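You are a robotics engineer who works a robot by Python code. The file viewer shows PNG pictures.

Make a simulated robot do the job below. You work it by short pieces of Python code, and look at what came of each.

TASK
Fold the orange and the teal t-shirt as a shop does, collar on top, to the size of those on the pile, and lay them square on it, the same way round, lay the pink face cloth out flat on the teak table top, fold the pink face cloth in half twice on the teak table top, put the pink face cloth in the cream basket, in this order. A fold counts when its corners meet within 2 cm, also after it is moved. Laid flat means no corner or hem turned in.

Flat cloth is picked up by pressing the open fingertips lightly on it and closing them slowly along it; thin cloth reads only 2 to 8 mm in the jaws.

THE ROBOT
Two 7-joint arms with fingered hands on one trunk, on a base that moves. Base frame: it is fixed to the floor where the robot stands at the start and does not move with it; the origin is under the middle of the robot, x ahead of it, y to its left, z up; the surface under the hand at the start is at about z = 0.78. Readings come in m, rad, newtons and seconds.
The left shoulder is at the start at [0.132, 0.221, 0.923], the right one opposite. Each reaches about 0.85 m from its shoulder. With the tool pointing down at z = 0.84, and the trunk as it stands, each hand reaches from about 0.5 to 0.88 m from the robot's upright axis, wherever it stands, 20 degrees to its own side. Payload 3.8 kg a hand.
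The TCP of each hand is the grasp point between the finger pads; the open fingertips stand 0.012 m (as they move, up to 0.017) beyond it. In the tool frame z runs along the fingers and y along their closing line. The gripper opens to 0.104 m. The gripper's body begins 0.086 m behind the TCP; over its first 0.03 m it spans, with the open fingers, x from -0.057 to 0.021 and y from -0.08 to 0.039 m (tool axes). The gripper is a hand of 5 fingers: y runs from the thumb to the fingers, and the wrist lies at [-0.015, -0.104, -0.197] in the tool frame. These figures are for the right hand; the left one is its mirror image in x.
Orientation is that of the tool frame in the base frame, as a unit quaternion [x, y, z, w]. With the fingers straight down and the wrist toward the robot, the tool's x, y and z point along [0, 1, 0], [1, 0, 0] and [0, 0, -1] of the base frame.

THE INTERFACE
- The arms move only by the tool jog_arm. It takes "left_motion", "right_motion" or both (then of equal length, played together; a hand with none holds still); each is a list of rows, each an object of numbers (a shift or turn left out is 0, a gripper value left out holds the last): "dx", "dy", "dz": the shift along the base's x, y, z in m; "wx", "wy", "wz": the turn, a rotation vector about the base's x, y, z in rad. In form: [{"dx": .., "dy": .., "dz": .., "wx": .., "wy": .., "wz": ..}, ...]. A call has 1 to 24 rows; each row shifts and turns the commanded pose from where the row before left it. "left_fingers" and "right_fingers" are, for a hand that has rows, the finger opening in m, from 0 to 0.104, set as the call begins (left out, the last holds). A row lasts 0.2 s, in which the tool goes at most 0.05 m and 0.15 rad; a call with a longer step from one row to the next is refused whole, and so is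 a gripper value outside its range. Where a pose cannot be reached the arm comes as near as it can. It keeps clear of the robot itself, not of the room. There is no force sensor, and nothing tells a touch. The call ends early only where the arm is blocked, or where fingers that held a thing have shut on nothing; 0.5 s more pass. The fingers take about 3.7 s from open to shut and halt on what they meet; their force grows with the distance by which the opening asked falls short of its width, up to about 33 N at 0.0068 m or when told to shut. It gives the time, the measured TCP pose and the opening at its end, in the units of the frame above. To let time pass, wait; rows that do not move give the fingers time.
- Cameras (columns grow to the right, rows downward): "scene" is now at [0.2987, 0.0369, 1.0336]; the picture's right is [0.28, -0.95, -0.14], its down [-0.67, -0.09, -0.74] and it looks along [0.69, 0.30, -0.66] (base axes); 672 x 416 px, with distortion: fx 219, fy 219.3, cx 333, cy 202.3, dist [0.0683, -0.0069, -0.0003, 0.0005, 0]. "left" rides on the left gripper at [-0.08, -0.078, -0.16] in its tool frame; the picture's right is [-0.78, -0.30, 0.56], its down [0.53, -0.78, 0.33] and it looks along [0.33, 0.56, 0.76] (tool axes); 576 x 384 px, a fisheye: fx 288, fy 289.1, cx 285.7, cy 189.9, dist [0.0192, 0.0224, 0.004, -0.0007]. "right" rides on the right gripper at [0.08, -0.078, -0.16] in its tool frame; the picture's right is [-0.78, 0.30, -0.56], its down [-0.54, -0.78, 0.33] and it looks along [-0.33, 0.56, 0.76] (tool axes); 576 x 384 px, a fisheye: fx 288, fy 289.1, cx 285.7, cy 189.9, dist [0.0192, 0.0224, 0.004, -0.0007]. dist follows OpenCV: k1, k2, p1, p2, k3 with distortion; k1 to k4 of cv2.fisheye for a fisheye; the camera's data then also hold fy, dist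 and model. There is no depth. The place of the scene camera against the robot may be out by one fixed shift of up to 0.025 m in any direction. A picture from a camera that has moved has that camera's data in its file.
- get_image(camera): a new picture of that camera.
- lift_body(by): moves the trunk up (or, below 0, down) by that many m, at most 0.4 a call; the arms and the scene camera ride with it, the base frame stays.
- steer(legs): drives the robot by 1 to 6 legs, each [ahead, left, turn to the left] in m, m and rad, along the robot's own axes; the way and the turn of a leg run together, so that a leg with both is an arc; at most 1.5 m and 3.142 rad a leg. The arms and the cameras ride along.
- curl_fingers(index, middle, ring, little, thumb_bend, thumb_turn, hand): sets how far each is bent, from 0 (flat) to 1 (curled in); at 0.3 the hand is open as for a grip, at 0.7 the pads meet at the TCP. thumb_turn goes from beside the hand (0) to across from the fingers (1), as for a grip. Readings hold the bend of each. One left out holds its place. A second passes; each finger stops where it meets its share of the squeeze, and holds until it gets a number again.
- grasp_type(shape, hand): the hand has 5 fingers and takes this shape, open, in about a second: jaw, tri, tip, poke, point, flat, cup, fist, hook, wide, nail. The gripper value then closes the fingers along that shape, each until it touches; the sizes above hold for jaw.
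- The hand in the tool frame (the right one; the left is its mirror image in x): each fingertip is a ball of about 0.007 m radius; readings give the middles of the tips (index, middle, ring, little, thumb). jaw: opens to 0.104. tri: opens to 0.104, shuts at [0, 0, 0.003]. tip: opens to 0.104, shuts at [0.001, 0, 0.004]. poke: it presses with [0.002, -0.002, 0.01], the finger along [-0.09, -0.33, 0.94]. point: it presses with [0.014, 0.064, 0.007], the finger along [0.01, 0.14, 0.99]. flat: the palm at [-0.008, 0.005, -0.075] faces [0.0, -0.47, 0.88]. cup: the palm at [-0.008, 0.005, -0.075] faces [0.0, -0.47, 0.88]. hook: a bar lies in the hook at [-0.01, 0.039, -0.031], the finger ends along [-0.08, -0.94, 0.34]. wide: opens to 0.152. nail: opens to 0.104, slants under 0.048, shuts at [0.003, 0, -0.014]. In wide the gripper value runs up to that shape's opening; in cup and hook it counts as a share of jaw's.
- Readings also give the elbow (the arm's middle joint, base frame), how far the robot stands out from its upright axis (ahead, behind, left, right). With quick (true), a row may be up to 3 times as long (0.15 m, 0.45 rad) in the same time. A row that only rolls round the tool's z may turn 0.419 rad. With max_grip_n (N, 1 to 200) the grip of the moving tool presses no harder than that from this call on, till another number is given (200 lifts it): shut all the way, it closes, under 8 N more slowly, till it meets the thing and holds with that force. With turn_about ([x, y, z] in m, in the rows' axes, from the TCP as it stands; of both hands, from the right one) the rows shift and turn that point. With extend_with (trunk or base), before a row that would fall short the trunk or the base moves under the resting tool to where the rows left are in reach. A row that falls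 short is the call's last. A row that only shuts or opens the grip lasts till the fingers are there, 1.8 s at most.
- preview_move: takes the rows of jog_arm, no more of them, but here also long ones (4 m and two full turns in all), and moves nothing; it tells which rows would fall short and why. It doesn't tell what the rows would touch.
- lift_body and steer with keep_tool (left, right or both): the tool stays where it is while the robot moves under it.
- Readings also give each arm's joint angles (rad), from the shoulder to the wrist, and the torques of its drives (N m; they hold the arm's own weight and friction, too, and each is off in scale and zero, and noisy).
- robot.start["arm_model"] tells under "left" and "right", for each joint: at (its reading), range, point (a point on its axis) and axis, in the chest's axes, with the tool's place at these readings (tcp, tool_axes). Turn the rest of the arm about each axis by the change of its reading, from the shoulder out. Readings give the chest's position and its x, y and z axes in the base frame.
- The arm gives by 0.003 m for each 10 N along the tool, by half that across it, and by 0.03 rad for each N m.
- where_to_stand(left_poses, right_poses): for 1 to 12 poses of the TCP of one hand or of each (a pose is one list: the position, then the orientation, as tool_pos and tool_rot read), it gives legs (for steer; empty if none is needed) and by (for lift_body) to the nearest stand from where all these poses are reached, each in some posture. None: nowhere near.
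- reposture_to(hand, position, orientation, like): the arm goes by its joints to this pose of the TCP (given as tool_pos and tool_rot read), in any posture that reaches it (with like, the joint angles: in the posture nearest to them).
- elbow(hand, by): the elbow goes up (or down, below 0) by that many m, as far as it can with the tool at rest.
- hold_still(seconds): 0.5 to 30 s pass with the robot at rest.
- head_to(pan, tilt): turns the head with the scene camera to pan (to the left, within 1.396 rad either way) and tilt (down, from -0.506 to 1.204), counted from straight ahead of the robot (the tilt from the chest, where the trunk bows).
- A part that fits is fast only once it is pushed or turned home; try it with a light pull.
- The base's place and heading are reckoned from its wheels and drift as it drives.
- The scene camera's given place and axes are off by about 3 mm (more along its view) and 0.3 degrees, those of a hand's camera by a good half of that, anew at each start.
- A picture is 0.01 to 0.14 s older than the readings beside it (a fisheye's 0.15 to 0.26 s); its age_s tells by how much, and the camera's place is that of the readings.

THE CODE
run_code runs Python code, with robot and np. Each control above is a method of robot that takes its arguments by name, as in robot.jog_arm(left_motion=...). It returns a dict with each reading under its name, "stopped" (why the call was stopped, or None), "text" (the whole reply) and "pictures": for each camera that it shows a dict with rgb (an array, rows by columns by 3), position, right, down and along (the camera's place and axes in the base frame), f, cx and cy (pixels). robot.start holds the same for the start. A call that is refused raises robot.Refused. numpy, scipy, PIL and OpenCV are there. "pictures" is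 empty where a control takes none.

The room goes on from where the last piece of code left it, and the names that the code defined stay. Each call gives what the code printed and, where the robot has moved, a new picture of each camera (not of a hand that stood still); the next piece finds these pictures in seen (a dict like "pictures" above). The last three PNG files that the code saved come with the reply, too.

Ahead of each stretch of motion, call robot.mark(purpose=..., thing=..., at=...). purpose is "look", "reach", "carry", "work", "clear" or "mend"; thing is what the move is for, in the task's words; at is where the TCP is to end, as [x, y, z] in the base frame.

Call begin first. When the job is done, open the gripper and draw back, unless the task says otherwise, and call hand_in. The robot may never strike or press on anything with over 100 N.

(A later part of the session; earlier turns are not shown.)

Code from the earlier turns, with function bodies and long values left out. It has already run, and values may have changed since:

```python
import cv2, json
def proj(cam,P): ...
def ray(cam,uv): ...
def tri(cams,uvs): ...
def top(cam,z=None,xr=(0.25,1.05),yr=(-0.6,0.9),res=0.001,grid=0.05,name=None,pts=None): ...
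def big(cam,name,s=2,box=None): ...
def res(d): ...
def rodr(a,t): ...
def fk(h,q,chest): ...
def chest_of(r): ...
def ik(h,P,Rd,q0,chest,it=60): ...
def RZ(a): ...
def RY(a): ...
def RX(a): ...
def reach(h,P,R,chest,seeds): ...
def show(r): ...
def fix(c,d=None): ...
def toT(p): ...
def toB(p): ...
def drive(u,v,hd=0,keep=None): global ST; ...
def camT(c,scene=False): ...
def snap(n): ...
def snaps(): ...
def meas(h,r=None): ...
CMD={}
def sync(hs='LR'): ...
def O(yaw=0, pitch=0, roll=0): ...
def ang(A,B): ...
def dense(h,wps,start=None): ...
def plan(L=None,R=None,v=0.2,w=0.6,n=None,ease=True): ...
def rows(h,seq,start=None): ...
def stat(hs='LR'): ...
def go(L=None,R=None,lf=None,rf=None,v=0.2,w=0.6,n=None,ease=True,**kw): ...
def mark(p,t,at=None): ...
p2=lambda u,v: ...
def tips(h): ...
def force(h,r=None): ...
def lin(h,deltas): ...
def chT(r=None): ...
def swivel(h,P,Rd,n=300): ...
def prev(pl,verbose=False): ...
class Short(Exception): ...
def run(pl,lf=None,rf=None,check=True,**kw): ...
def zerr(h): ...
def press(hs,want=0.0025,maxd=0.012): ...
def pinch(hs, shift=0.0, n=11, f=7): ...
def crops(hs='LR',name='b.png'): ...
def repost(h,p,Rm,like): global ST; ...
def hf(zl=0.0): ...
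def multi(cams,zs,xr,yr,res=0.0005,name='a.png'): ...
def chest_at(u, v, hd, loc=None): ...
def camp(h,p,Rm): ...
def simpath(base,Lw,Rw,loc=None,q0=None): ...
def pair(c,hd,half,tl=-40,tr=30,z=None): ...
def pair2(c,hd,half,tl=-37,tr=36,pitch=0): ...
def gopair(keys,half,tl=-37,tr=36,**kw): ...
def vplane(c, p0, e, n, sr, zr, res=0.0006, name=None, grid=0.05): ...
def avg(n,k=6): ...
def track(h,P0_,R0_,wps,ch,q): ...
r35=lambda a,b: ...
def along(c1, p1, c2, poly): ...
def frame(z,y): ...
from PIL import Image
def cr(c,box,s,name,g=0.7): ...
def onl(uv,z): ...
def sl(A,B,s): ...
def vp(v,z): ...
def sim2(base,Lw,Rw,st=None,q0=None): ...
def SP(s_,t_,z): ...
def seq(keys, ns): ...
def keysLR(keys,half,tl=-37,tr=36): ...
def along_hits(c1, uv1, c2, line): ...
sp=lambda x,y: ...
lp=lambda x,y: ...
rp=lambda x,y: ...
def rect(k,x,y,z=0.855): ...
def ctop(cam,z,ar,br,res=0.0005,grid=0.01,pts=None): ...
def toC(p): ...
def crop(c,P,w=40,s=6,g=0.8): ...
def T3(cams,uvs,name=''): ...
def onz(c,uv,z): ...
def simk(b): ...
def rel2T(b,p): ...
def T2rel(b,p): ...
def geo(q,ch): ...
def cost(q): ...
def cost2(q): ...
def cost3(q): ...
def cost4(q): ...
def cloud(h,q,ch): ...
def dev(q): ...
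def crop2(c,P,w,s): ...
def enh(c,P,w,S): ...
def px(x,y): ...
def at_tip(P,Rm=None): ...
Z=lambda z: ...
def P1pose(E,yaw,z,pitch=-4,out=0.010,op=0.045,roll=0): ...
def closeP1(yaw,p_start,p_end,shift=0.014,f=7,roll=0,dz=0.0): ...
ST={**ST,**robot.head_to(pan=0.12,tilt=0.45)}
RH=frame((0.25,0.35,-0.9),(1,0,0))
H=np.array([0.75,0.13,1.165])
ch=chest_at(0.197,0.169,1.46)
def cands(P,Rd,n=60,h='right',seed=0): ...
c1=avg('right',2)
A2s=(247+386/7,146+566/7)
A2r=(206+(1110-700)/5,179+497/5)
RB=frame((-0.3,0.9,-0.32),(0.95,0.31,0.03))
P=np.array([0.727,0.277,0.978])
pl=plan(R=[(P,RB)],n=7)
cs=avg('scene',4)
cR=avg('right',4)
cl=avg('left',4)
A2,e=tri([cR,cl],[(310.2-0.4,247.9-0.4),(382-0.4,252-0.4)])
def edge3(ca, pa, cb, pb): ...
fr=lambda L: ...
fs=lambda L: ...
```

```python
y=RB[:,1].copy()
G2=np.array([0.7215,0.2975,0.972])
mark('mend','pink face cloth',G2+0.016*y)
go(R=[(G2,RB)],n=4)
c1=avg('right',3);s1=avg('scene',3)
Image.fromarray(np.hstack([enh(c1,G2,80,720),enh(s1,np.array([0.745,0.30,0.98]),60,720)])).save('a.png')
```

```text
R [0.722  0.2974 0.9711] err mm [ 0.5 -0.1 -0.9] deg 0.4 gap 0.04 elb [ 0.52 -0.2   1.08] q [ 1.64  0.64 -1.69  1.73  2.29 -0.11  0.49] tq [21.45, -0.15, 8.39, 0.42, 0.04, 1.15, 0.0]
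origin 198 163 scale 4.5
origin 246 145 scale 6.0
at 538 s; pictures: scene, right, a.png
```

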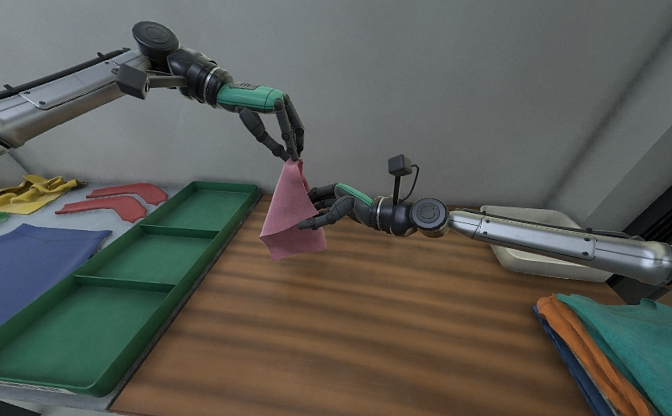

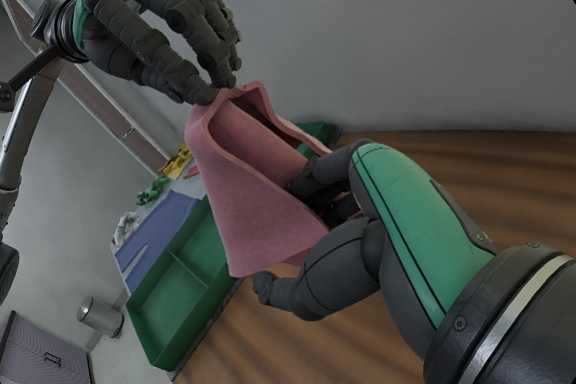

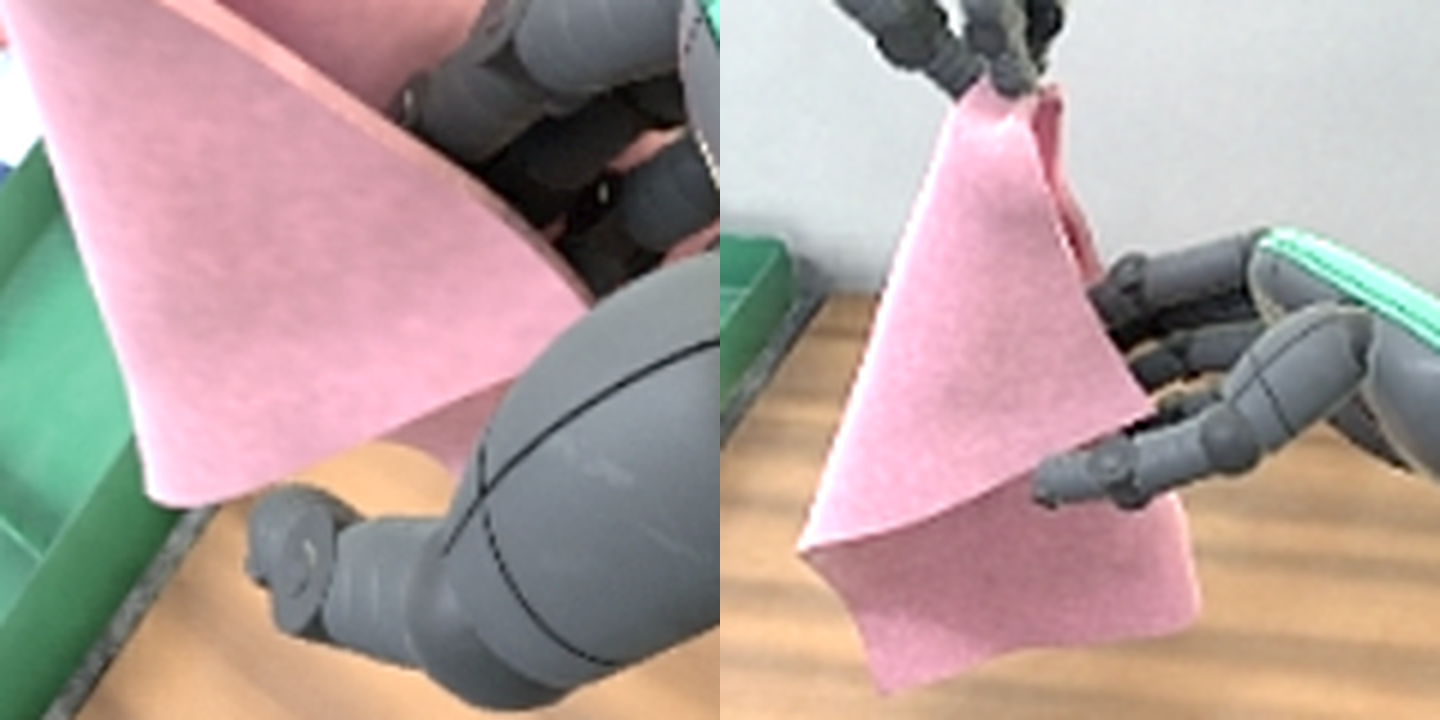

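```python
d=(0.015*y+Z(0.002))/9
run({'R':lin('R',[d]*9+[[0,0,0]]*3)},rf=0,max_grip_n=7,check=False)
print(ST['right_fingertips'])
cs=avg('scene',3);cR=avg('right',3)
Image.fromarray(np.hstack([enh(cR,CMD['R'][0],80,720),enh(cs,np.array([0.745,0.30,0.98]),60,720)])).save('a.png')
```

```text
R [0.7361 0.3026 0.9744] err mm [0.4 0.2 0. ] deg 0.4 gap 0.0 elb [ 0.52 -0.19  1.07] q [ 1.62  0.6  -1.65  1.66  2.29 -0.15  0.48] tq [21.53, 0.04, 8.65, 0.85, 0.08, 1.06, 0.04]
[[0.006, 0.0033, 0.0038], [-0.0123, 0.0017, 0.0046], [-0.0276, -0.0004, -0.0001], [-0.043, 0.0015, -0.0126], [0.0005, -0.0113, 0.0044]]
origin 199 163 scale 4.5
origin 247 145 scale 6.0
at 542 s; pictures: scene, right, a.png
```

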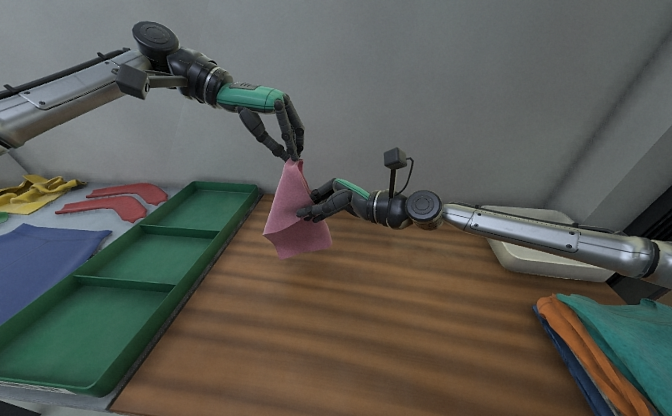

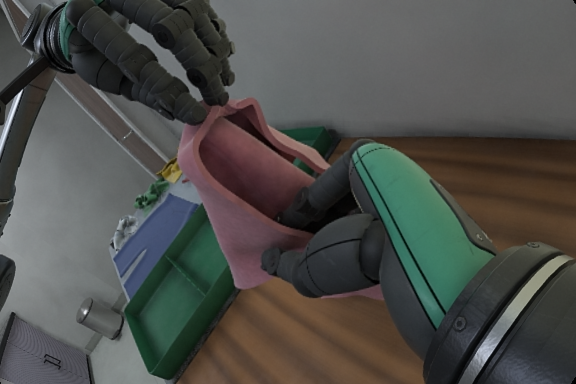

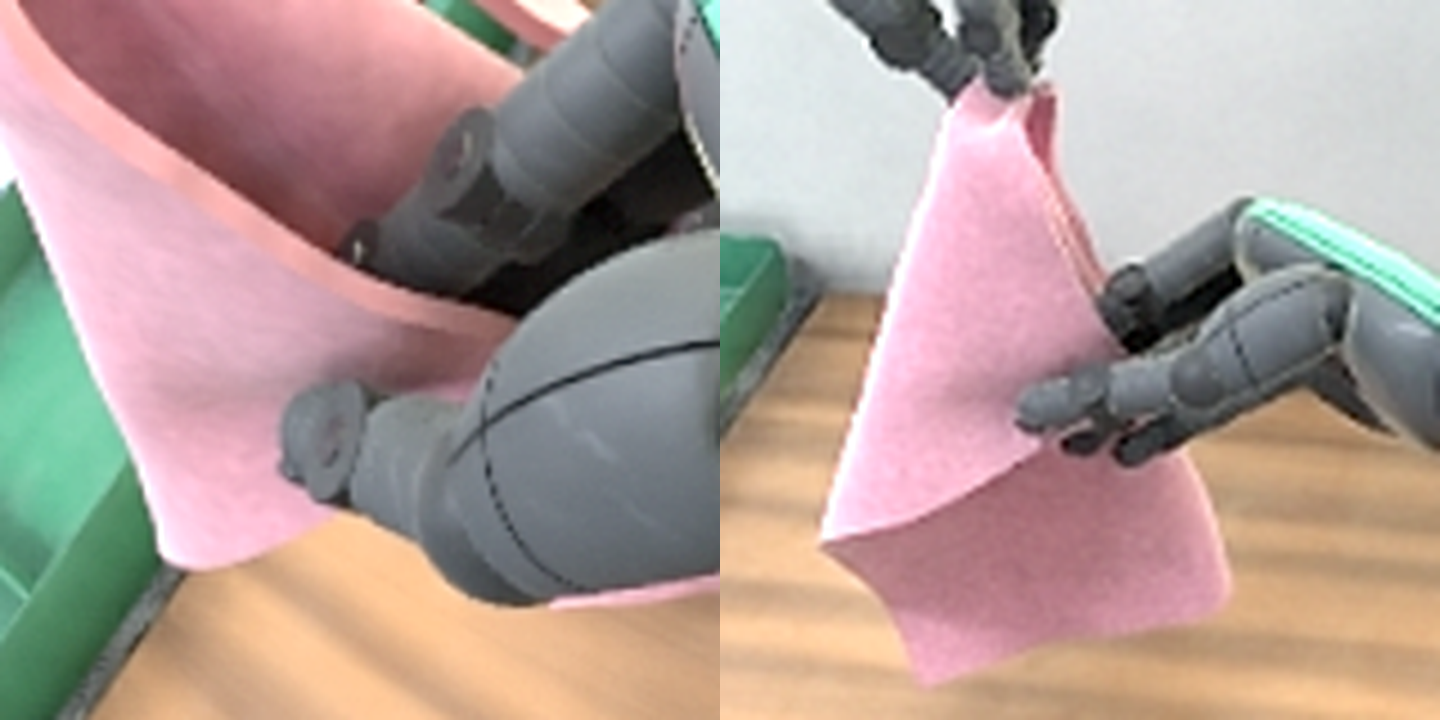

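```python
qG=np.array(ST['right_joint angles'],float)
qH,e,_=ik('right',H,RH,[2.11,0.77,-1.36,1.92,1.21,-1.33,1.42],ch)
W=[]
p0=CMD['R'][0].copy()
for s in np.linspace(0,1,6)[1:]:
    q=qG+(qH-qG)*s;p,R_,ax,pt=fk('right',q,ch);pp=p0+(H-p0)*s;W.append((0.3*p+0.7*pp,R_));print(round(s,1),p.round(3),W[-1][0].round(3),'z',R_[:,2].round(2),'y',R_[:,1].round(2),'elb',pt[3].round(2),'cam',camp('R',*W[-1]).round(2))
W[-1]=(H,RH)
LA=frame((0.1,-0.9,-0.4),(1,0.1,0));LP=np.array([0.745,0.36,0.99])
L0=CMD['L']
WL=[(L0[0]+[0.0,0.012,0.04],L0[1]),(L0[0]+[0,0.05,0.055],sl(L0[1],LA,0.2)),(np.array([0.755,0.395,1.11]),sl(L0[1],LA,0.5)),(np.array([0.75,0.39,1.05]),sl(L0[1],LA,0.8)),(LP,LA)]
pl=plan(L=WL,R=W,v=0.15,w=0.55);print(len(pl['R']),prev(pl,True))
sim2((0.197,0.169,1.46),WL+[(np.array([0.75,0.22,0.93]),LA),(np.array([0.77,0.28,1.05]),O(0,15)),(np.array([0.66,0.28,0.80]),O(0,-5))],None)
for a,b in zip(pl['L'],pl['R']): print(a[0].round(3),b[0].round(3),np.linalg.norm(a[0]-b[0]).round(3),np.linalg.norm(camp('L',*a)-camp('R',*b)).round(2))
```

```text
0.2 [0.71  0.293 1.012] [0.73  0.275 1.012] z [-0.38  0.8  -0.47] y [0.9  0.44 0.02] elb [ 0.52 -0.2   1.1 ] cam [0.7  0.15 1.16]
0.4 [0.701 0.268 1.035] [0.729 0.244 1.046] z [-0.36  0.68 -0.64] y [ 0.89  0.46 -0.01] elb [ 0.52 -0.2   1.13] cam [0.69 0.15 1.21]
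0.6 [0.71  0.232 1.061] [0.734 0.209 1.08 ] z [-0.23  0.56 -0.79] y [ 0.93  0.37 -0.01] elb [ 0.51 -0.21  1.15] cam [0.68 0.15 1.26]
0.8 [0.731 0.185 1.102] [0.742 0.171 1.12 ] z [-0.02  0.45 -0.89] y [0.98 0.18 0.07] elb [ 0.5  -0.22  1.18] cam [0.65 0.15 1.29]
1.0 [0.75  0.13  1.165] [0.75  0.13  1.165] z [ 0.25  0.35 -0.9 ] y [ 0.97 -0.09  0.23] elb [ 0.48 -0.23  1.2 ] cam [0.63 0.16 1.32]
every row is in reach
21 True
L 0 e0.000 m0.40(j5) elb [0.47 0.59 1.14] wr [0.77 0.51 1.26] q [ 1.88  0.81 -1.31  1.18  2.46 -1.41 -1.06]
L 1 e0.000 m0.32(j5) elb [0.45 0.61 1.14] wr [0.75 0.56 1.25] q [ 1.86  0.93 -1.31  1.2   2.54 -1.34 -0.82]
L 2 e0.000 m0.25(j5) elb [0.39 0.65 1.12] wr [0.71 0.6  1.19] q [ 1.78  1.17 -1.36  1.46  2.61 -1.04 -0.45]
L 3 e0.000 m0.27(j5) elb [0.34 0.67 1.11] wr [0.65 0.58 1.12] q [ 1.69  1.36 -1.48  1.75  2.59 -0.64 -0.06]
L 4 e0.000 m0.50(j5) elb [0.33 0.67 1.1 ] wr [0.62 0.53 1.06] q [ 1.7   1.4  -1.66  1.95  2.37 -0.3   0.39]
L 5 e0.000 m0.09(j3) elb [0.45 0.6  1.18] wr [0.63 0.39 1.  ] q [ 2.22  0.84 -2.47  1.99  2.24  0.33  0.81]
L 6 e0.000 m0.14(j3) elb [0.41 0.52 1.32] wr [0.62 0.29 1.21] q [ 2.79  0.52 -2.42  1.99  1.32 -0.79  1.5 ]
L 7 e0.000 m0.04(j3) elb [0.49 0.51 1.24] wr [0.57 0.29 1.01] q [ 2.34  0.48 -2.53  2.15  0.94 -0.8   1.9 ]
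[0.765 0.324 1.094] [0.733 0.293 0.988] 0.115 0.32
[0.765 0.329 1.11 ] [0.731 0.283 1.003] 0.121 0.32
[0.765 0.334 1.119] [0.73  0.273 1.015] 0.126 0.33
[0.765 0.344 1.125] [0.73  0.265 1.025] 0.133 0.34
[0.765 0.355 1.13 ] [0.729 0.256 1.033] 0.143 0.34
[0.765 0.367 1.133] [0.729 0.248 1.042] 0.153 0.35
[0.765 0.374 1.133] [0.729 0.24  1.05 ] 0.162 0.36
[0.763 0.381 1.13 ] [0.73  0.233 1.057] 0.169 0.36
[0.761 0.387 1.126] [0.731 0.226 1.064] 0.175 0.36
[0.758 0.392 1.12 ] [0.732 0.219 1.07 ] 0.182 0.36
[0.756 0.395 1.113] [0.734 0.212 1.077] 0.187 0.36
[0.754 0.395 1.106] [0.735 0.205 1.085] 0.192 0.36
[0.753 0.394 1.095] [0.736 0.197 1.092] 0.198 0.36
[0.752 0.394 1.083] [0.738 0.19  1.099] 0.204 0.36
[0.751 0.392 1.07 ] [0.74  0.183 1.107] 0.213 0.36
[0.751 0.391 1.057] [0.741 0.175 1.115] 0.224 0.36
[0.749 0.389 1.044] [0.743 0.167 1.124] 0.236 0.36
[0.748 0.383 1.03 ] [0.745 0.157 1.134] 0.249 0.36
[0.747 0.376 1.016] [0.747 0.148 1.145] 0.262 0.36
[0.746 0.368 1.002] [0.748 0.139 1.155] 0.275 0.36
[0.745 0.36  0.99 ] [0.75  0.13  1.165] 0.289 0.36
at 544 s; pictures: scene
```

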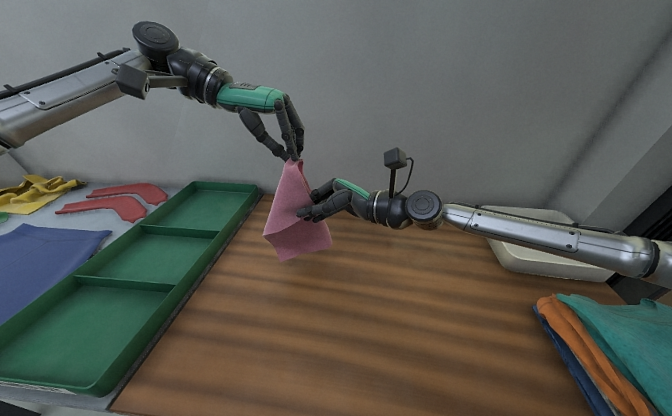

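```python
mark('mend','pink face cloth',H)
pre={h:lin(h,[[0,0,0.003],[0,0,0.006]]) for h in 'LR'}
sv=dict(CMD)
for h in 'LR': CMD[h]=pre[h][-1]
pl=plan(L=WL,R=W,v=0.15,w=0.55)
CMD.update(sv)
pl={h:pre[h]+pl[h] for h in 'LR'}
run(pl,lf=0.04)
print(ST['right_fingertips'])
cs=avg('scene',4);cl=avg('left',4)
Image.fromarray(cv2.resize(cs['rgb'],None,fx=2,fy=2,interpolation=cv2.INTER_CUBIC)).save('s.png')
```

```text
L [0.7458 0.3603 0.9907] err mm [0.8 0.3 0.7] deg 0.2 gap 0.0394 elb [0.33 0.67 1.1 ] q [ 1.66  1.4  -1.62  1.95  2.34 -0.3   0.41] tq [9.0, 0.44, 8.12, 0.15, 0.24, 0.56, -0.09]
R [0.751  0.1303 1.1655] err mm [1.  0.3 0.5] deg 0.3 gap 0.0 elb [ 0.43 -0.22  1.28] q [ 2.62  0.73 -1.94  1.92  1.45 -1.01  1.51] tq [15.31, -0.97, 6.36, -2.63, -0.86, 0.82, 0.08]
[[0.006, 0.0033, 0.0038], [-0.0109, 0.002, 0.0059], [-0.0276, -0.0004, -0.0001], [-0.043, 0.0015, -0.0126], [0.0005, -0.0106, 0.0048]]
at 549 s; pictures: scene, right, left, s.png
```

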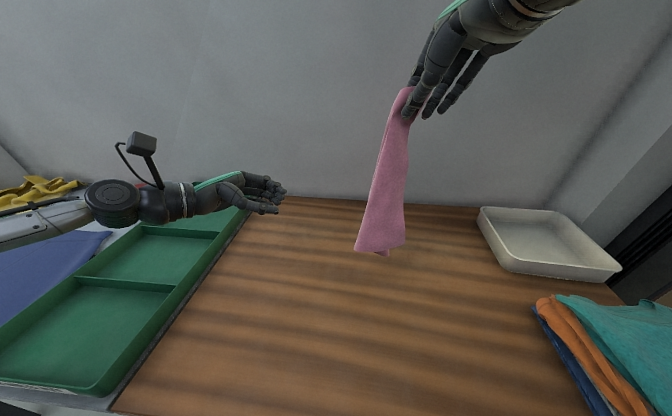

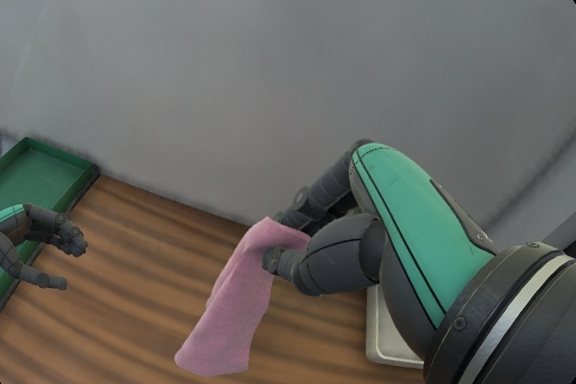

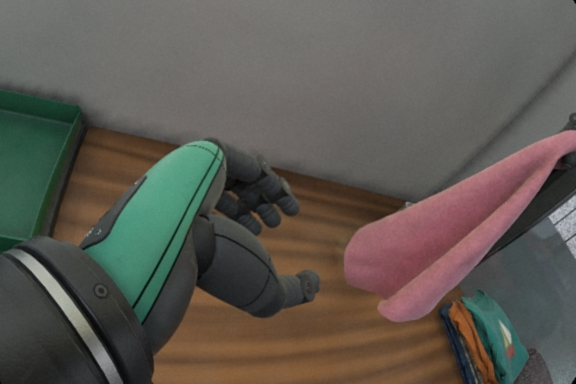

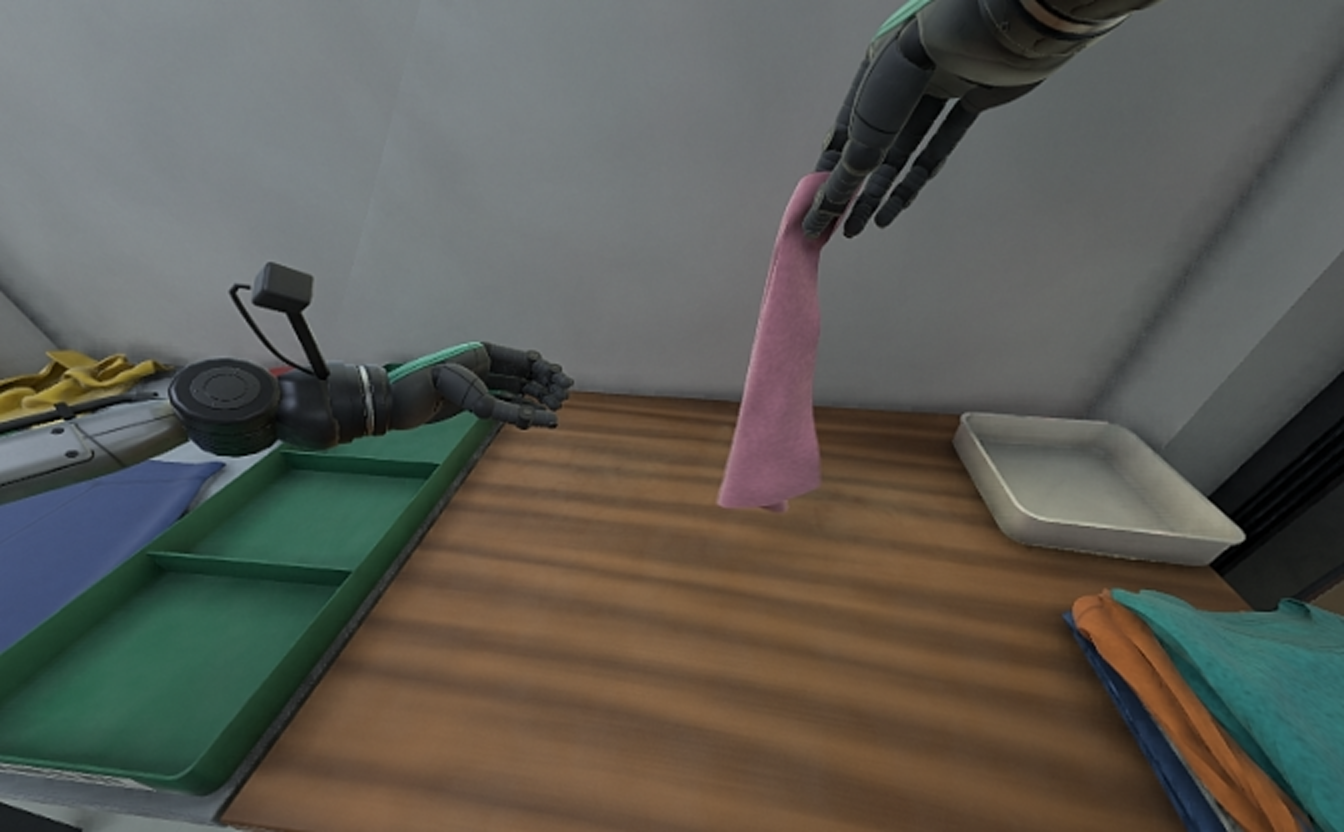

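```python
cs=avg('scene',8);cl=avg('left',8);cR=avg('right',8)
Pm=np.array([0.75,0.15,0.93])
Image.fromarray(np.hstack([enh(cs,Pm,45,720),enh(cl,Pm,75,720)])).save('a.png')
Image.fromarray(np.hstack([enh(cs,Pm+Z(0.1),90,720),enh(cR,np.array([0.75,0.15,1.08]),80,720)])).save('b.png')
Image.fromarray(cv2.resize(cl['rgb'][100:340,330:576],None,fx=4,fy=4,interpolation=cv2.INTER_CUBIC)).save('l.png')
```

```text
origin 335 184 scale 8.0
origin 330 197 scale 4.8
origin 296 98 scale 4.0
origin 152 207 scale 4.5
at 553 s; pictures: a.png, b.png, l.png
```

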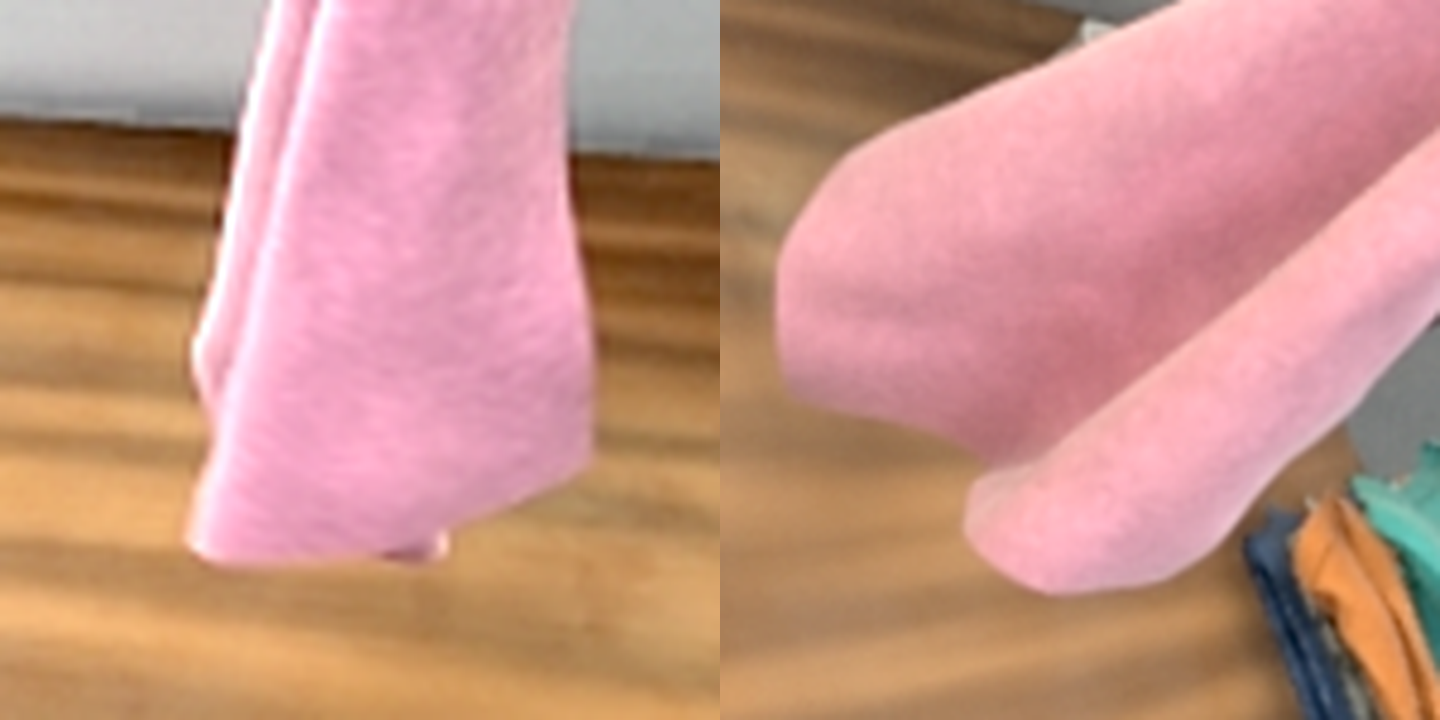

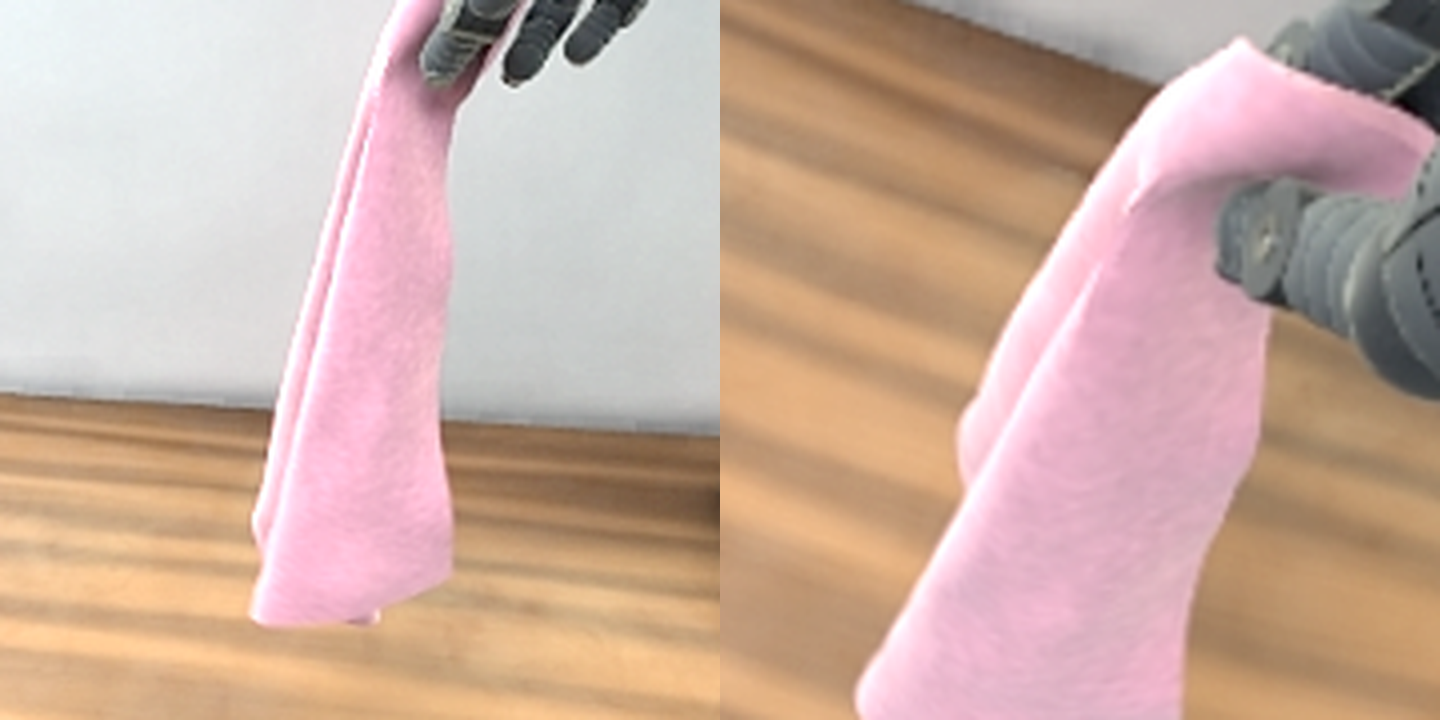

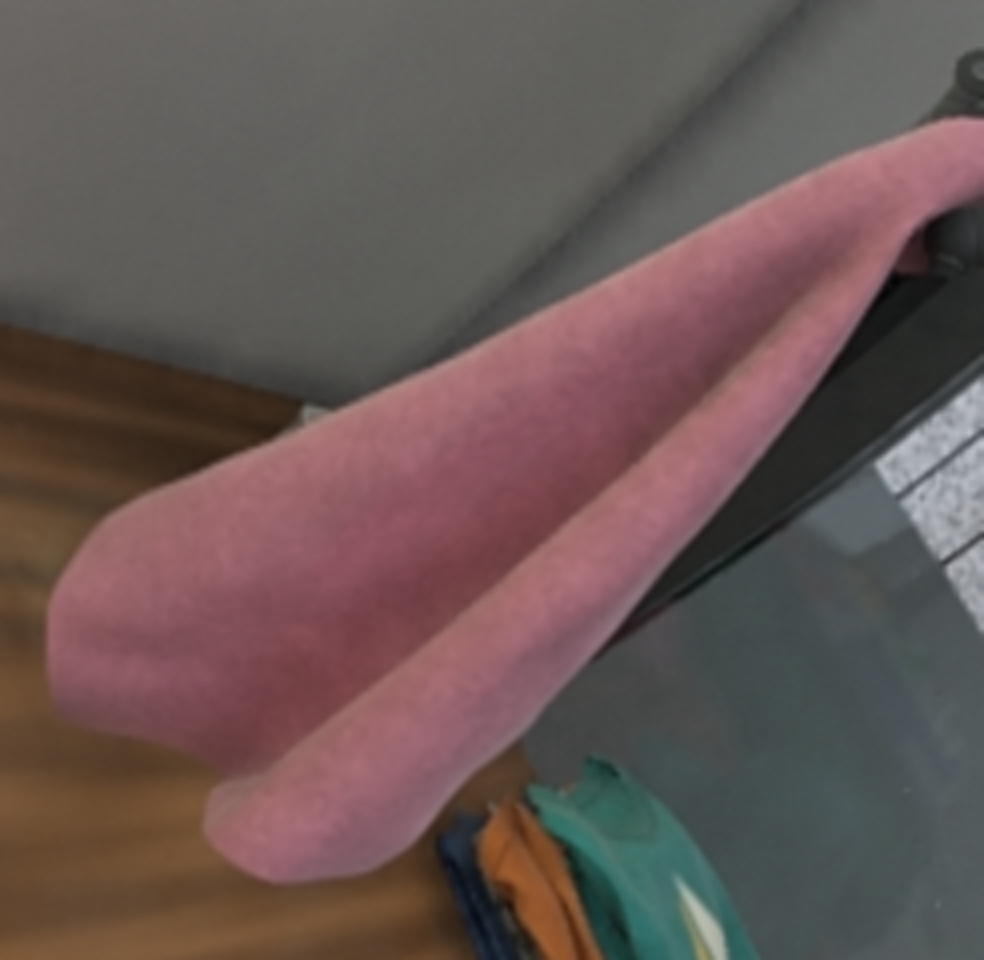

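```python
print('near flute',tri([cs,cl],[(359.5,252),(396,318)]))
print('far flute',tri([cs,cl],[(359.3,229),(345,262)]))
d=ray(cs,(409,242))[0]
for t in np.arange(0.55,0.72,0.02):
    p=cs['position']+d*t;print(p.round(3),np.linalg.norm(p-H).round(3),((proj(cl,p)-[330,197])*4.8+[720,0]).round(0),((proj(cR,p)-[152,207])*4.5+[720,0]).round(0))
for al in (90,110,130,150):
  for P in ([0.66,0.15,1.15],[0.62,0.22,1.15]):
    Rr=RZ(al)@RH
    c_=sorted(cands(np.array(P),Rr,30),key=lambda x:-x[2])[:2]
    print(al,P,[(q.round(2).tolist(),el.round(2).tolist(),round(m,2)) for q,el,m in c_])
```

```text
near flute (array([0.69629781, 0.18923782, 0.91796938]), [0.0017, 0.0017])
far flute (array([0.79594831, 0.19401821, 0.87905386]), [0.0029, 0.0029])
[0.785 0.078 0.866] 0.306 [1030.  354.] [1218.  574.]
[0.799 0.073 0.852] 0.322 [995. 338.] [1228.  553.]
[0.812 0.069 0.838] 0.338 [962. 322.] [1236.  533.]
[0.826 0.065 0.824] 0.355 [931. 307.] [1244.  514.]
[0.84  0.061 0.81 ] 0.372 [902. 294.] [1251.  497.]
[0.854 0.057 0.797] 0.39 [875. 280.] [1258.  480.]
[0.868 0.052 0.783] 0.407 [849. 268.] [1265.  465.]
[0.881 0.048 0.769] 0.425 [825. 256.] [1271.  451.]
[0.895 0.044 0.755] 0.443 [802. 245.] [1276.  437.]
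90 [0.66, 0.15, 1.15] [([2.41, 0.63, -1.99, 1.43, -0.18, 1.26, 2.37], [0.47, -0.2, 1.26], np.float64(0.55)), ([2.17, 0.68, -1.62, 1.43, -0.46, 1.32, 2.55], [0.49, -0.21, 1.21], np.float64(0.45))]
90 [0.62, 0.22, 1.15] [([1.72, 0.48, -0.97, 1.56, 2.14, -1.4, -0.17], [0.54, -0.16, 1.12], np.float64(0.61)), ([1.66, 0.44, -0.89, 1.56, 2.07, -1.45, -0.14], [0.54, -0.15, 1.11], np.float64(0.56))]
110 [0.66, 0.15, 1.15] [([2.05, 0.47, -1.48, 1.13, -0.47, 1.67, 2.34], [0.53, -0.15, 1.19], np.float64(0.33)), ([2.02, 0.46, -1.42, 1.13, -0.51, 1.68, 2.36], [0.53, -0.15, 1.19], np.float64(0.32))]
110 [0.62, 0.22, 1.15] [([2.23, 0.39, -1.73, 1.27, -0.25, 1.45, 2.32], [0.52, -0.13, 1.24], np.float64(0.56)), ([2.11, 0.4, -1.55, 1.27, -0.4, 1.48, 2.41], [0.53, -0.13, 1.21], np.float64(0.53))]
130 [0.66, 0.15, 1.15] [([2.27, 0.17, -2.04, 0.8, -0.01, 1.97, 1.88], [0.53, -0.07, 1.24], np.float64(0.03)), ([2.3, 0.16, -2.12, 0.8, 0.05, 1.97, 1.85], [0.52, -0.07, 1.25], np.float64(0.03))]
130 [0.62, 0.22, 1.15] [([2.3, 0.13, -1.96, 0.95, -0.0, 1.79, 1.98], [0.52, -0.06, 1.25], np.float64(0.21)), ([2.1, 0.16, -1.57, 0.95, -0.33, 1.82, 2.15], [0.54, -0.06, 1.21], np.float64(0.19))]
150 [0.66, 0.15, 1.15] []
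150 [0.62, 0.22, 1.15] []
at 553 s; pictures: none, as the robot has not moved
```

```python
H2=np.array([0.68,0.15,1.17]);RH2=O(100,15,-10)
pl=plan(R=[(H2,RH2)],w=0.55)
sim2((0.197,0.169,1.46),None,[pl['R'][i] for i in (4,9,14,-1)])
mark('mend','pink face cloth',H2)
run(pl)
print(ST['right_fingertips'])
robot.hold_still(seconds=0.6)
cs=avg('scene',6);cl=avg('left',6);cR=avg('right',4)
Pm=np.array([0.68,0.15,0.96])
Image.fromarray(np.hstack([enh(cs,Pm,60,720),enh(cl,Pm,75,720)])).save('a.png')
```

```text
R 0 e0.000 m0.41(j1) elb [ 0.43 -0.25  1.26] wr [0.6  0.02 1.31] q [ 2.55  0.86 -1.88  1.95  1.57 -0.81  1.01]
R 1 e0.000 m0.60(j1) elb [ 0.44 -0.26  1.22] wr [ 0.63 -0.01  1.31] q [ 2.37  0.92 -1.71  1.87  1.99 -0.77  0.15]
R 2 e0.000 m0.55(j5) elb [ 0.47 -0.25  1.2 ] wr [ 0.67 -0.01  1.32] q [ 2.19  0.85 -1.51  1.7   2.31 -1.   -0.55]
R 3 e0.000 m0.45(j5) elb [ 0.48 -0.23  1.2 ] wr [ 0.69 -0.    1.33] q [ 2.14  0.76 -1.44  1.58  2.41 -1.2  -0.85]
R [0.6803 0.1508 1.1706] err mm [0.3 0.8 0.6] deg 0.3 gap 0.0 elb [ 0.49 -0.23  1.2 ] q [ 2.13  0.75 -1.42  1.58  2.4  -1.2  -0.84] tq [19.13, -1.21, 7.7, -1.76, 0.68, 1.0, 0.04]
[[0.0063, 0.0048, 0.0039], [-0.0109, 0.0014, 0.0042], [-0.0276, -0.0004, -0.0001], [-0.043, 0.0015, -0.0126], [0.0011, -0.0105, 0.0046]]
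origin 323 183 scale 6.0
origin 371 238 scale 4.8
at 559 s; pictures: scene, right, a.png
```

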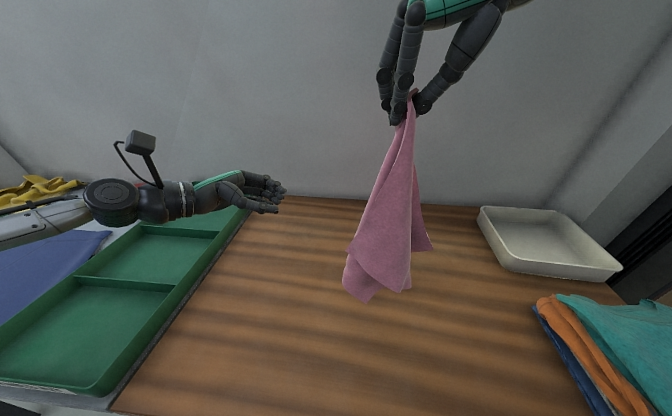

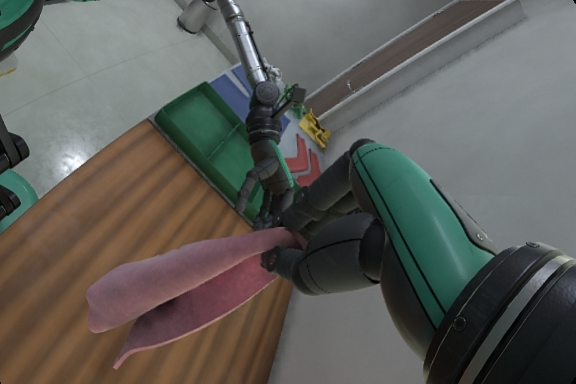

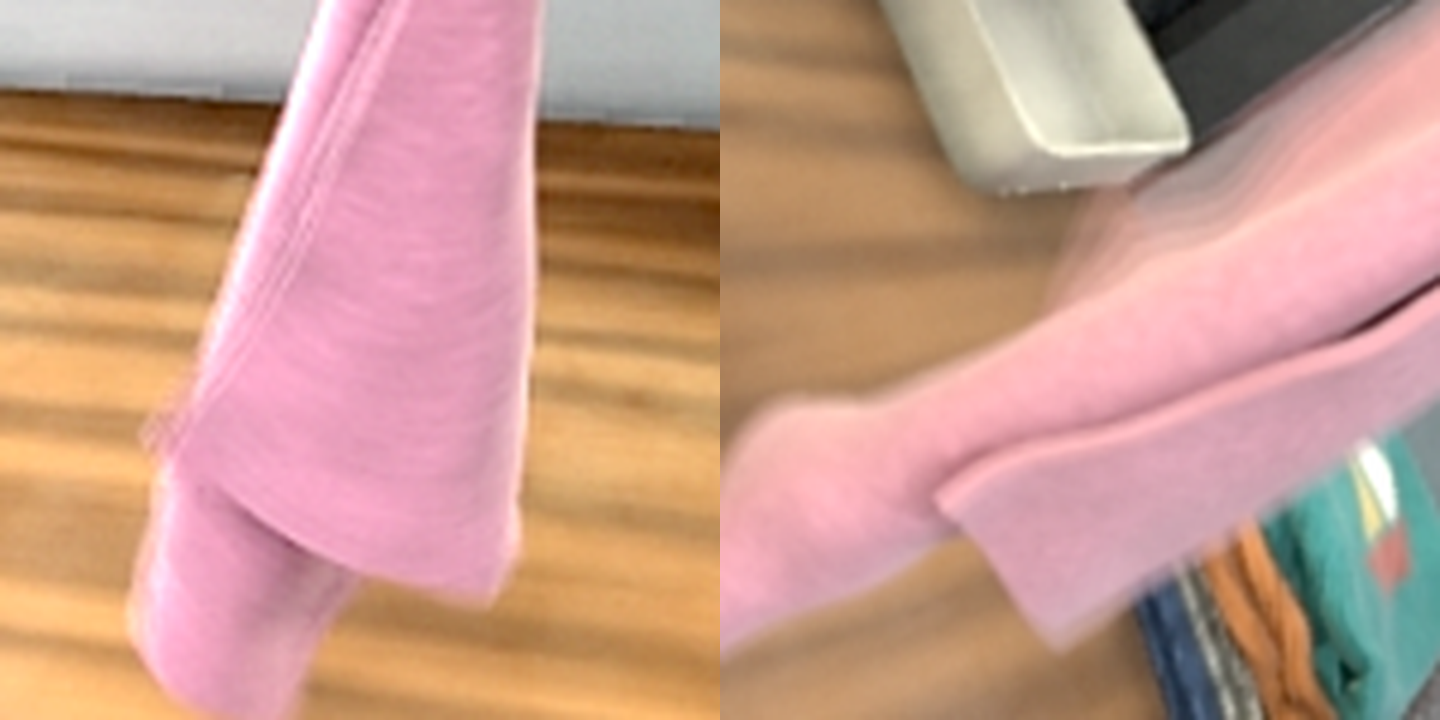

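```python
robot.hold_still(seconds=2.0)
cs=avg('scene',3);cl=avg('left',3);cR=avg('right',3)
Image.fromarray(np.hstack([enh(cs,Pm,60,720),enh(cl,Pm,75,720)])).save('a.png')
Image.fromarray(cv2.resize(cR['rgb'][200:384,60:320],None,fx=4,fy=4,interpolation=cv2.INTER_CUBIC)).save('r.png')
```

```text
origin 323 183 scale 6.0
origin 371 238 scale 4.8
at 565 s; pictures: scene, a.png, r.png
```

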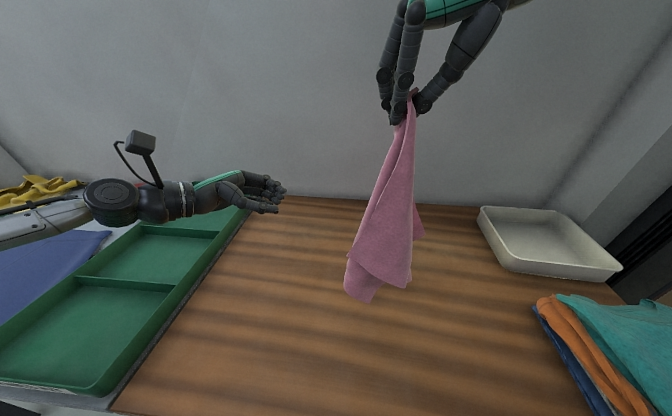

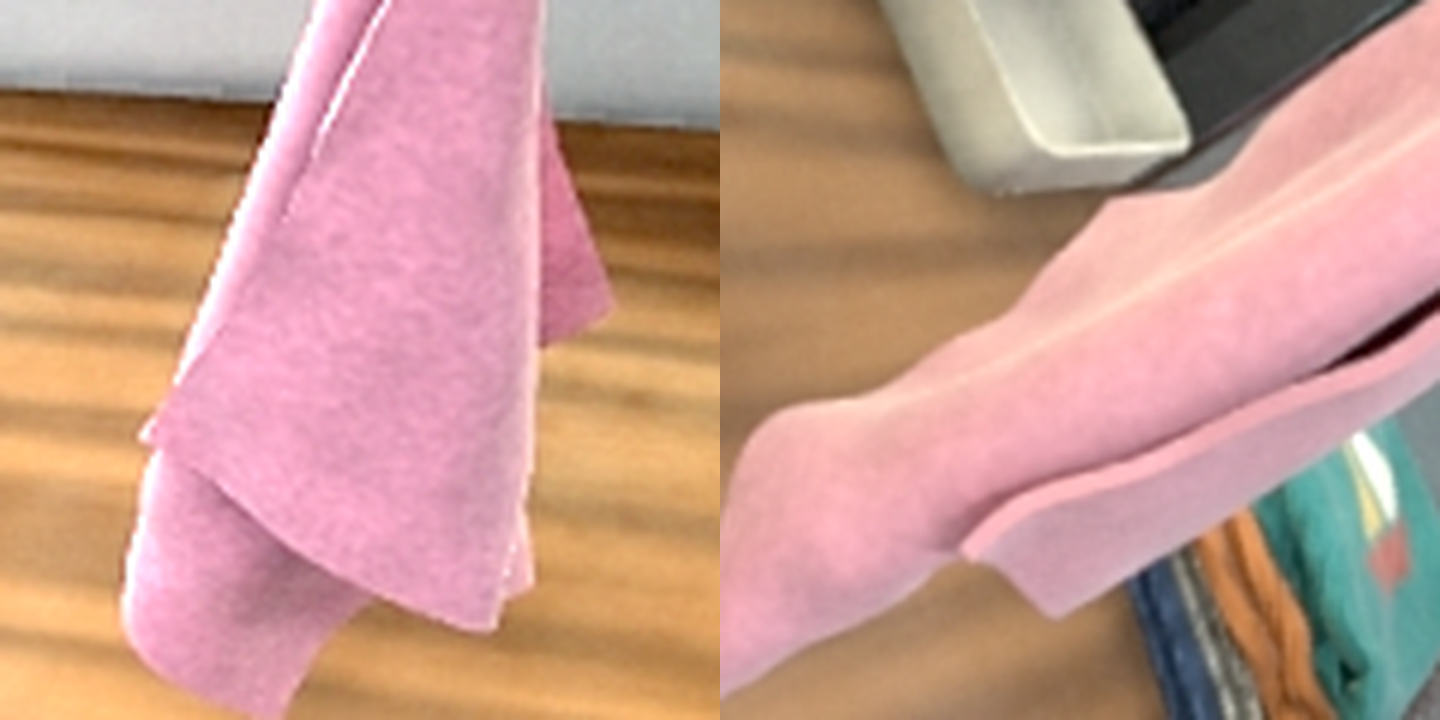

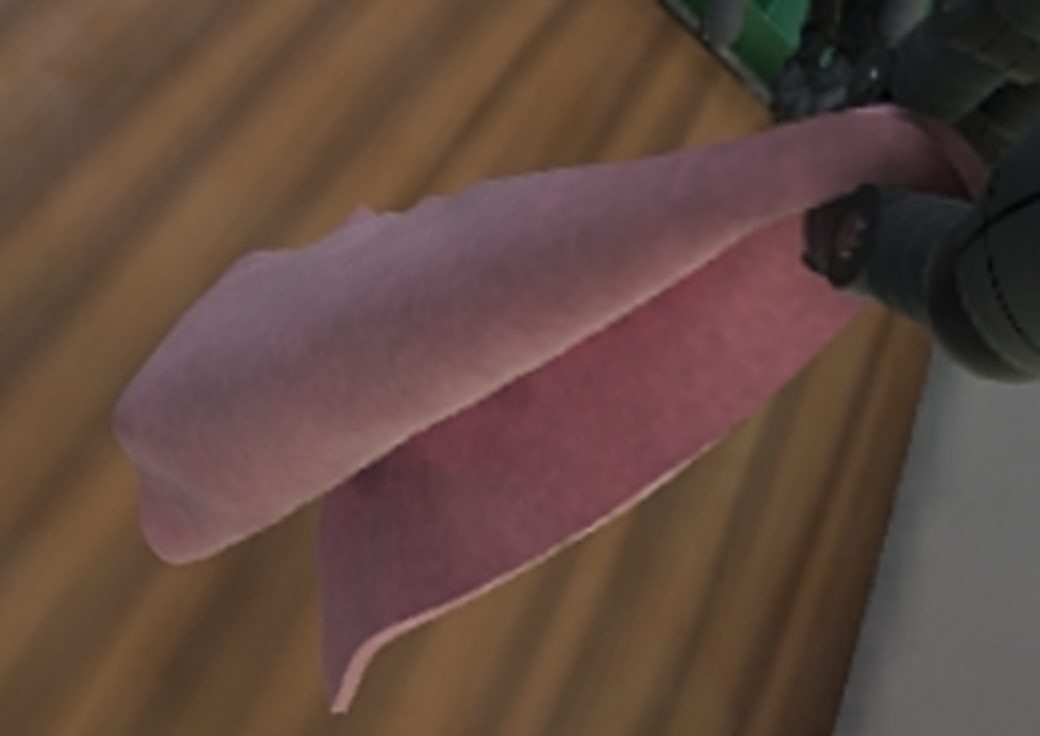

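```python
B_,e=tri([cs,cl,cR],[(345.6,255.4),(420.6,352.8),(150.1,251.1)]);print(B_,e,np.linalg.norm(B_-H2))
print(tri([cs,cl],[(345.6,255.4),(420.6,352.8)]),tri([cR,cl],[(150.1,251.1),(420.6,352.8)]))
fs=lambda L:[(323+x/6-0.4,183+y/6-0.4) for x,y in L]
fl=lambda L:[(371+(x-720)/4.8-0.4,238+y/4.8-0.4) for x,y in L]
print('free edge');edge3(cs,fs([(178,385),(215,335),(255,275),(285,220),(315,155),(350,65)]),cl,fl([(960,550),(1010,500),(1060,480),(1140,460),(1240,410),(1330,378),(1440,315)]))
print('low edge');edge3(cs,fs([(170,452),(210,477),(260,523),(310,562)]),cl,fl([(960,555),(990,563),(1020,590),(1055,618)]))
print('ridge');edge3(cs,fs([(125,600),(140,510),(158,450),(190,360),(230,240),(270,130)]),cl,fl([(700,520),(760,480),(850,470),(950,430),(1100,350),(1250,270),(1440,170)]))
print('flute',tri([cs,cR],[fs([(495,630)])[0],(60+115/4,200+420/4)]))
# samples in time, to see the sway
for k in range(4):
    c=snap('left');m=(c['rgb'][...,0].astype(int)-c['rgb'][...,1]>35)&(c['rgb'][...,2]>c['rgb'][...,1]);ys,xs=np.nonzero(m[300:384,400:470]);print(xs.mean().round(1),ys.mean().round(1))
```

```text
[0.65129662 0.2097282  0.94913338] [0.0045, 0.0007, 0.0042] 0.23059359421481843
(array([0.65122321, 0.21340992, 0.95253575]), [0.0008, 0.0008]) (array([0.65025094, 0.20639443, 0.94686704]), [0.0003, 0.0003])
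free edge
[0.657 0.203 0.97 ] [0.0, 0.0] 1.7
[0.654 0.193 0.993] [0.0, 0.0] 3.3
[0.653 0.184 1.016] [0.0001, 0.0001] 4.5
[0.653 0.178 1.036] [0.0, 0.0] 5.5
[0.655 0.174 1.051] [0.0032, 0.0032] 6.0
[0.66 0.17 1.06] [0.0144, 0.0144] 6.0
low edge
[0.648 0.204 0.952] [0.001, 0.001] 0.8
[0.647 0.193 0.944] [0.0008, 0.0008] 0.9
[0.639 0.178 0.938] [0.0, 0.0] 1.7
[0.632 0.164 0.933] [0.0, 0.0] 2.4
ridge
[0.669 0.212 0.872] [0.0133, 0.0133] 0.0
[0.679 0.214 0.886] [0.0001, 0.0001] 0.0
[0.68  0.209 0.914] [0.0, 0.0] 1.4
[0.676 0.2   0.959] [0.0001, 0.0001] 3.2
[0.678 0.191 1.006] [0.0001, 0.0001] 4.5
[0.677 0.183 1.044] [0.0001, 0.0001] 5.5
flute (array([0.63207988, 0.11087235, 0.91058725]), [0.0018, 0.0018])
37.5 31.5
36.9 29.6
37.0 30.4
36.9 29.9
at 565 s; pictures: none, as the robot has not moved
```

```python
LB=frame((0.05,-0.87,-0.5),(1,0.05,0))
K=[(np.array([0.641,0.245,0.972]),LB),(np.array([0.637,0.208,0.965]),LB),(np.array([0.628,0.1875,0.961]),LB),(np.array([0.648,0.1875,0.961]),LB)]
print(prev(plan(L=K),True))
sim2((0.197,0.169,1.46),K,None)
mark('mend','pink face cloth',K[-1][0])
go(L=[(np.array([0.665,0.285,0.978]),sl(CMD['L'][1],LB,0.8)),K[0]],v=0.15)
cs=avg('scene',3);cl=avg('left',3);cR=avg('right',3)
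print(tips('L').round(3))
Image.fromarray(np.hstack([enh(cs,B_,40,720),enh(cl,B_,80,720)])).save('a.png')
```

```text
every row is in reach
True
L 0 e0.000 m0.10(j4) elb [0.33 0.67 1.1 ] wr [0.53 0.42 1.06] q [ 1.77  1.4  -1.78  2.41  0.85 -0.33  1.87]
L 1 e0.000 m0.09(j4) elb [0.36 0.66 1.1 ] wr [0.52 0.38 1.05] q [ 1.67  1.28 -1.7   2.43  0.57 -0.43  2.14]
L 2 e0.000 m0.06(j4) elb [0.37 0.66 1.09] wr [0.51 0.36 1.05] q [ 1.61  1.22 -1.67  2.45  0.46 -0.5   2.24]
L 3 e0.000 m0.13(j4) elb [0.39 0.65 1.09] wr [0.53 0.36 1.05] q [ 1.64  1.18 -1.68  2.38  0.51 -0.47  2.21]
L [0.641  0.2449 0.9729] err mm [ 0.  -0.1  0.9] deg 0.3 gap 0.0394 elb [0.32 0.67 1.1 ] q [ 1.74  1.4  -1.76  2.41  0.83 -0.33  1.88] tq [8.08, 0.5, 6.39, 0.92, -0.23, 0.84, -0.1]
[[0.669 0.241 0.976]
 [0.668 0.249 0.961]
 [0.667 0.26  0.949]
 [0.669 0.278 0.942]
 [0.613 0.24  0.971]]
origin 307 218 scale 9.0
origin 233 164 scale 4.5
at 567 s; pictures: scene, left, a.png
```

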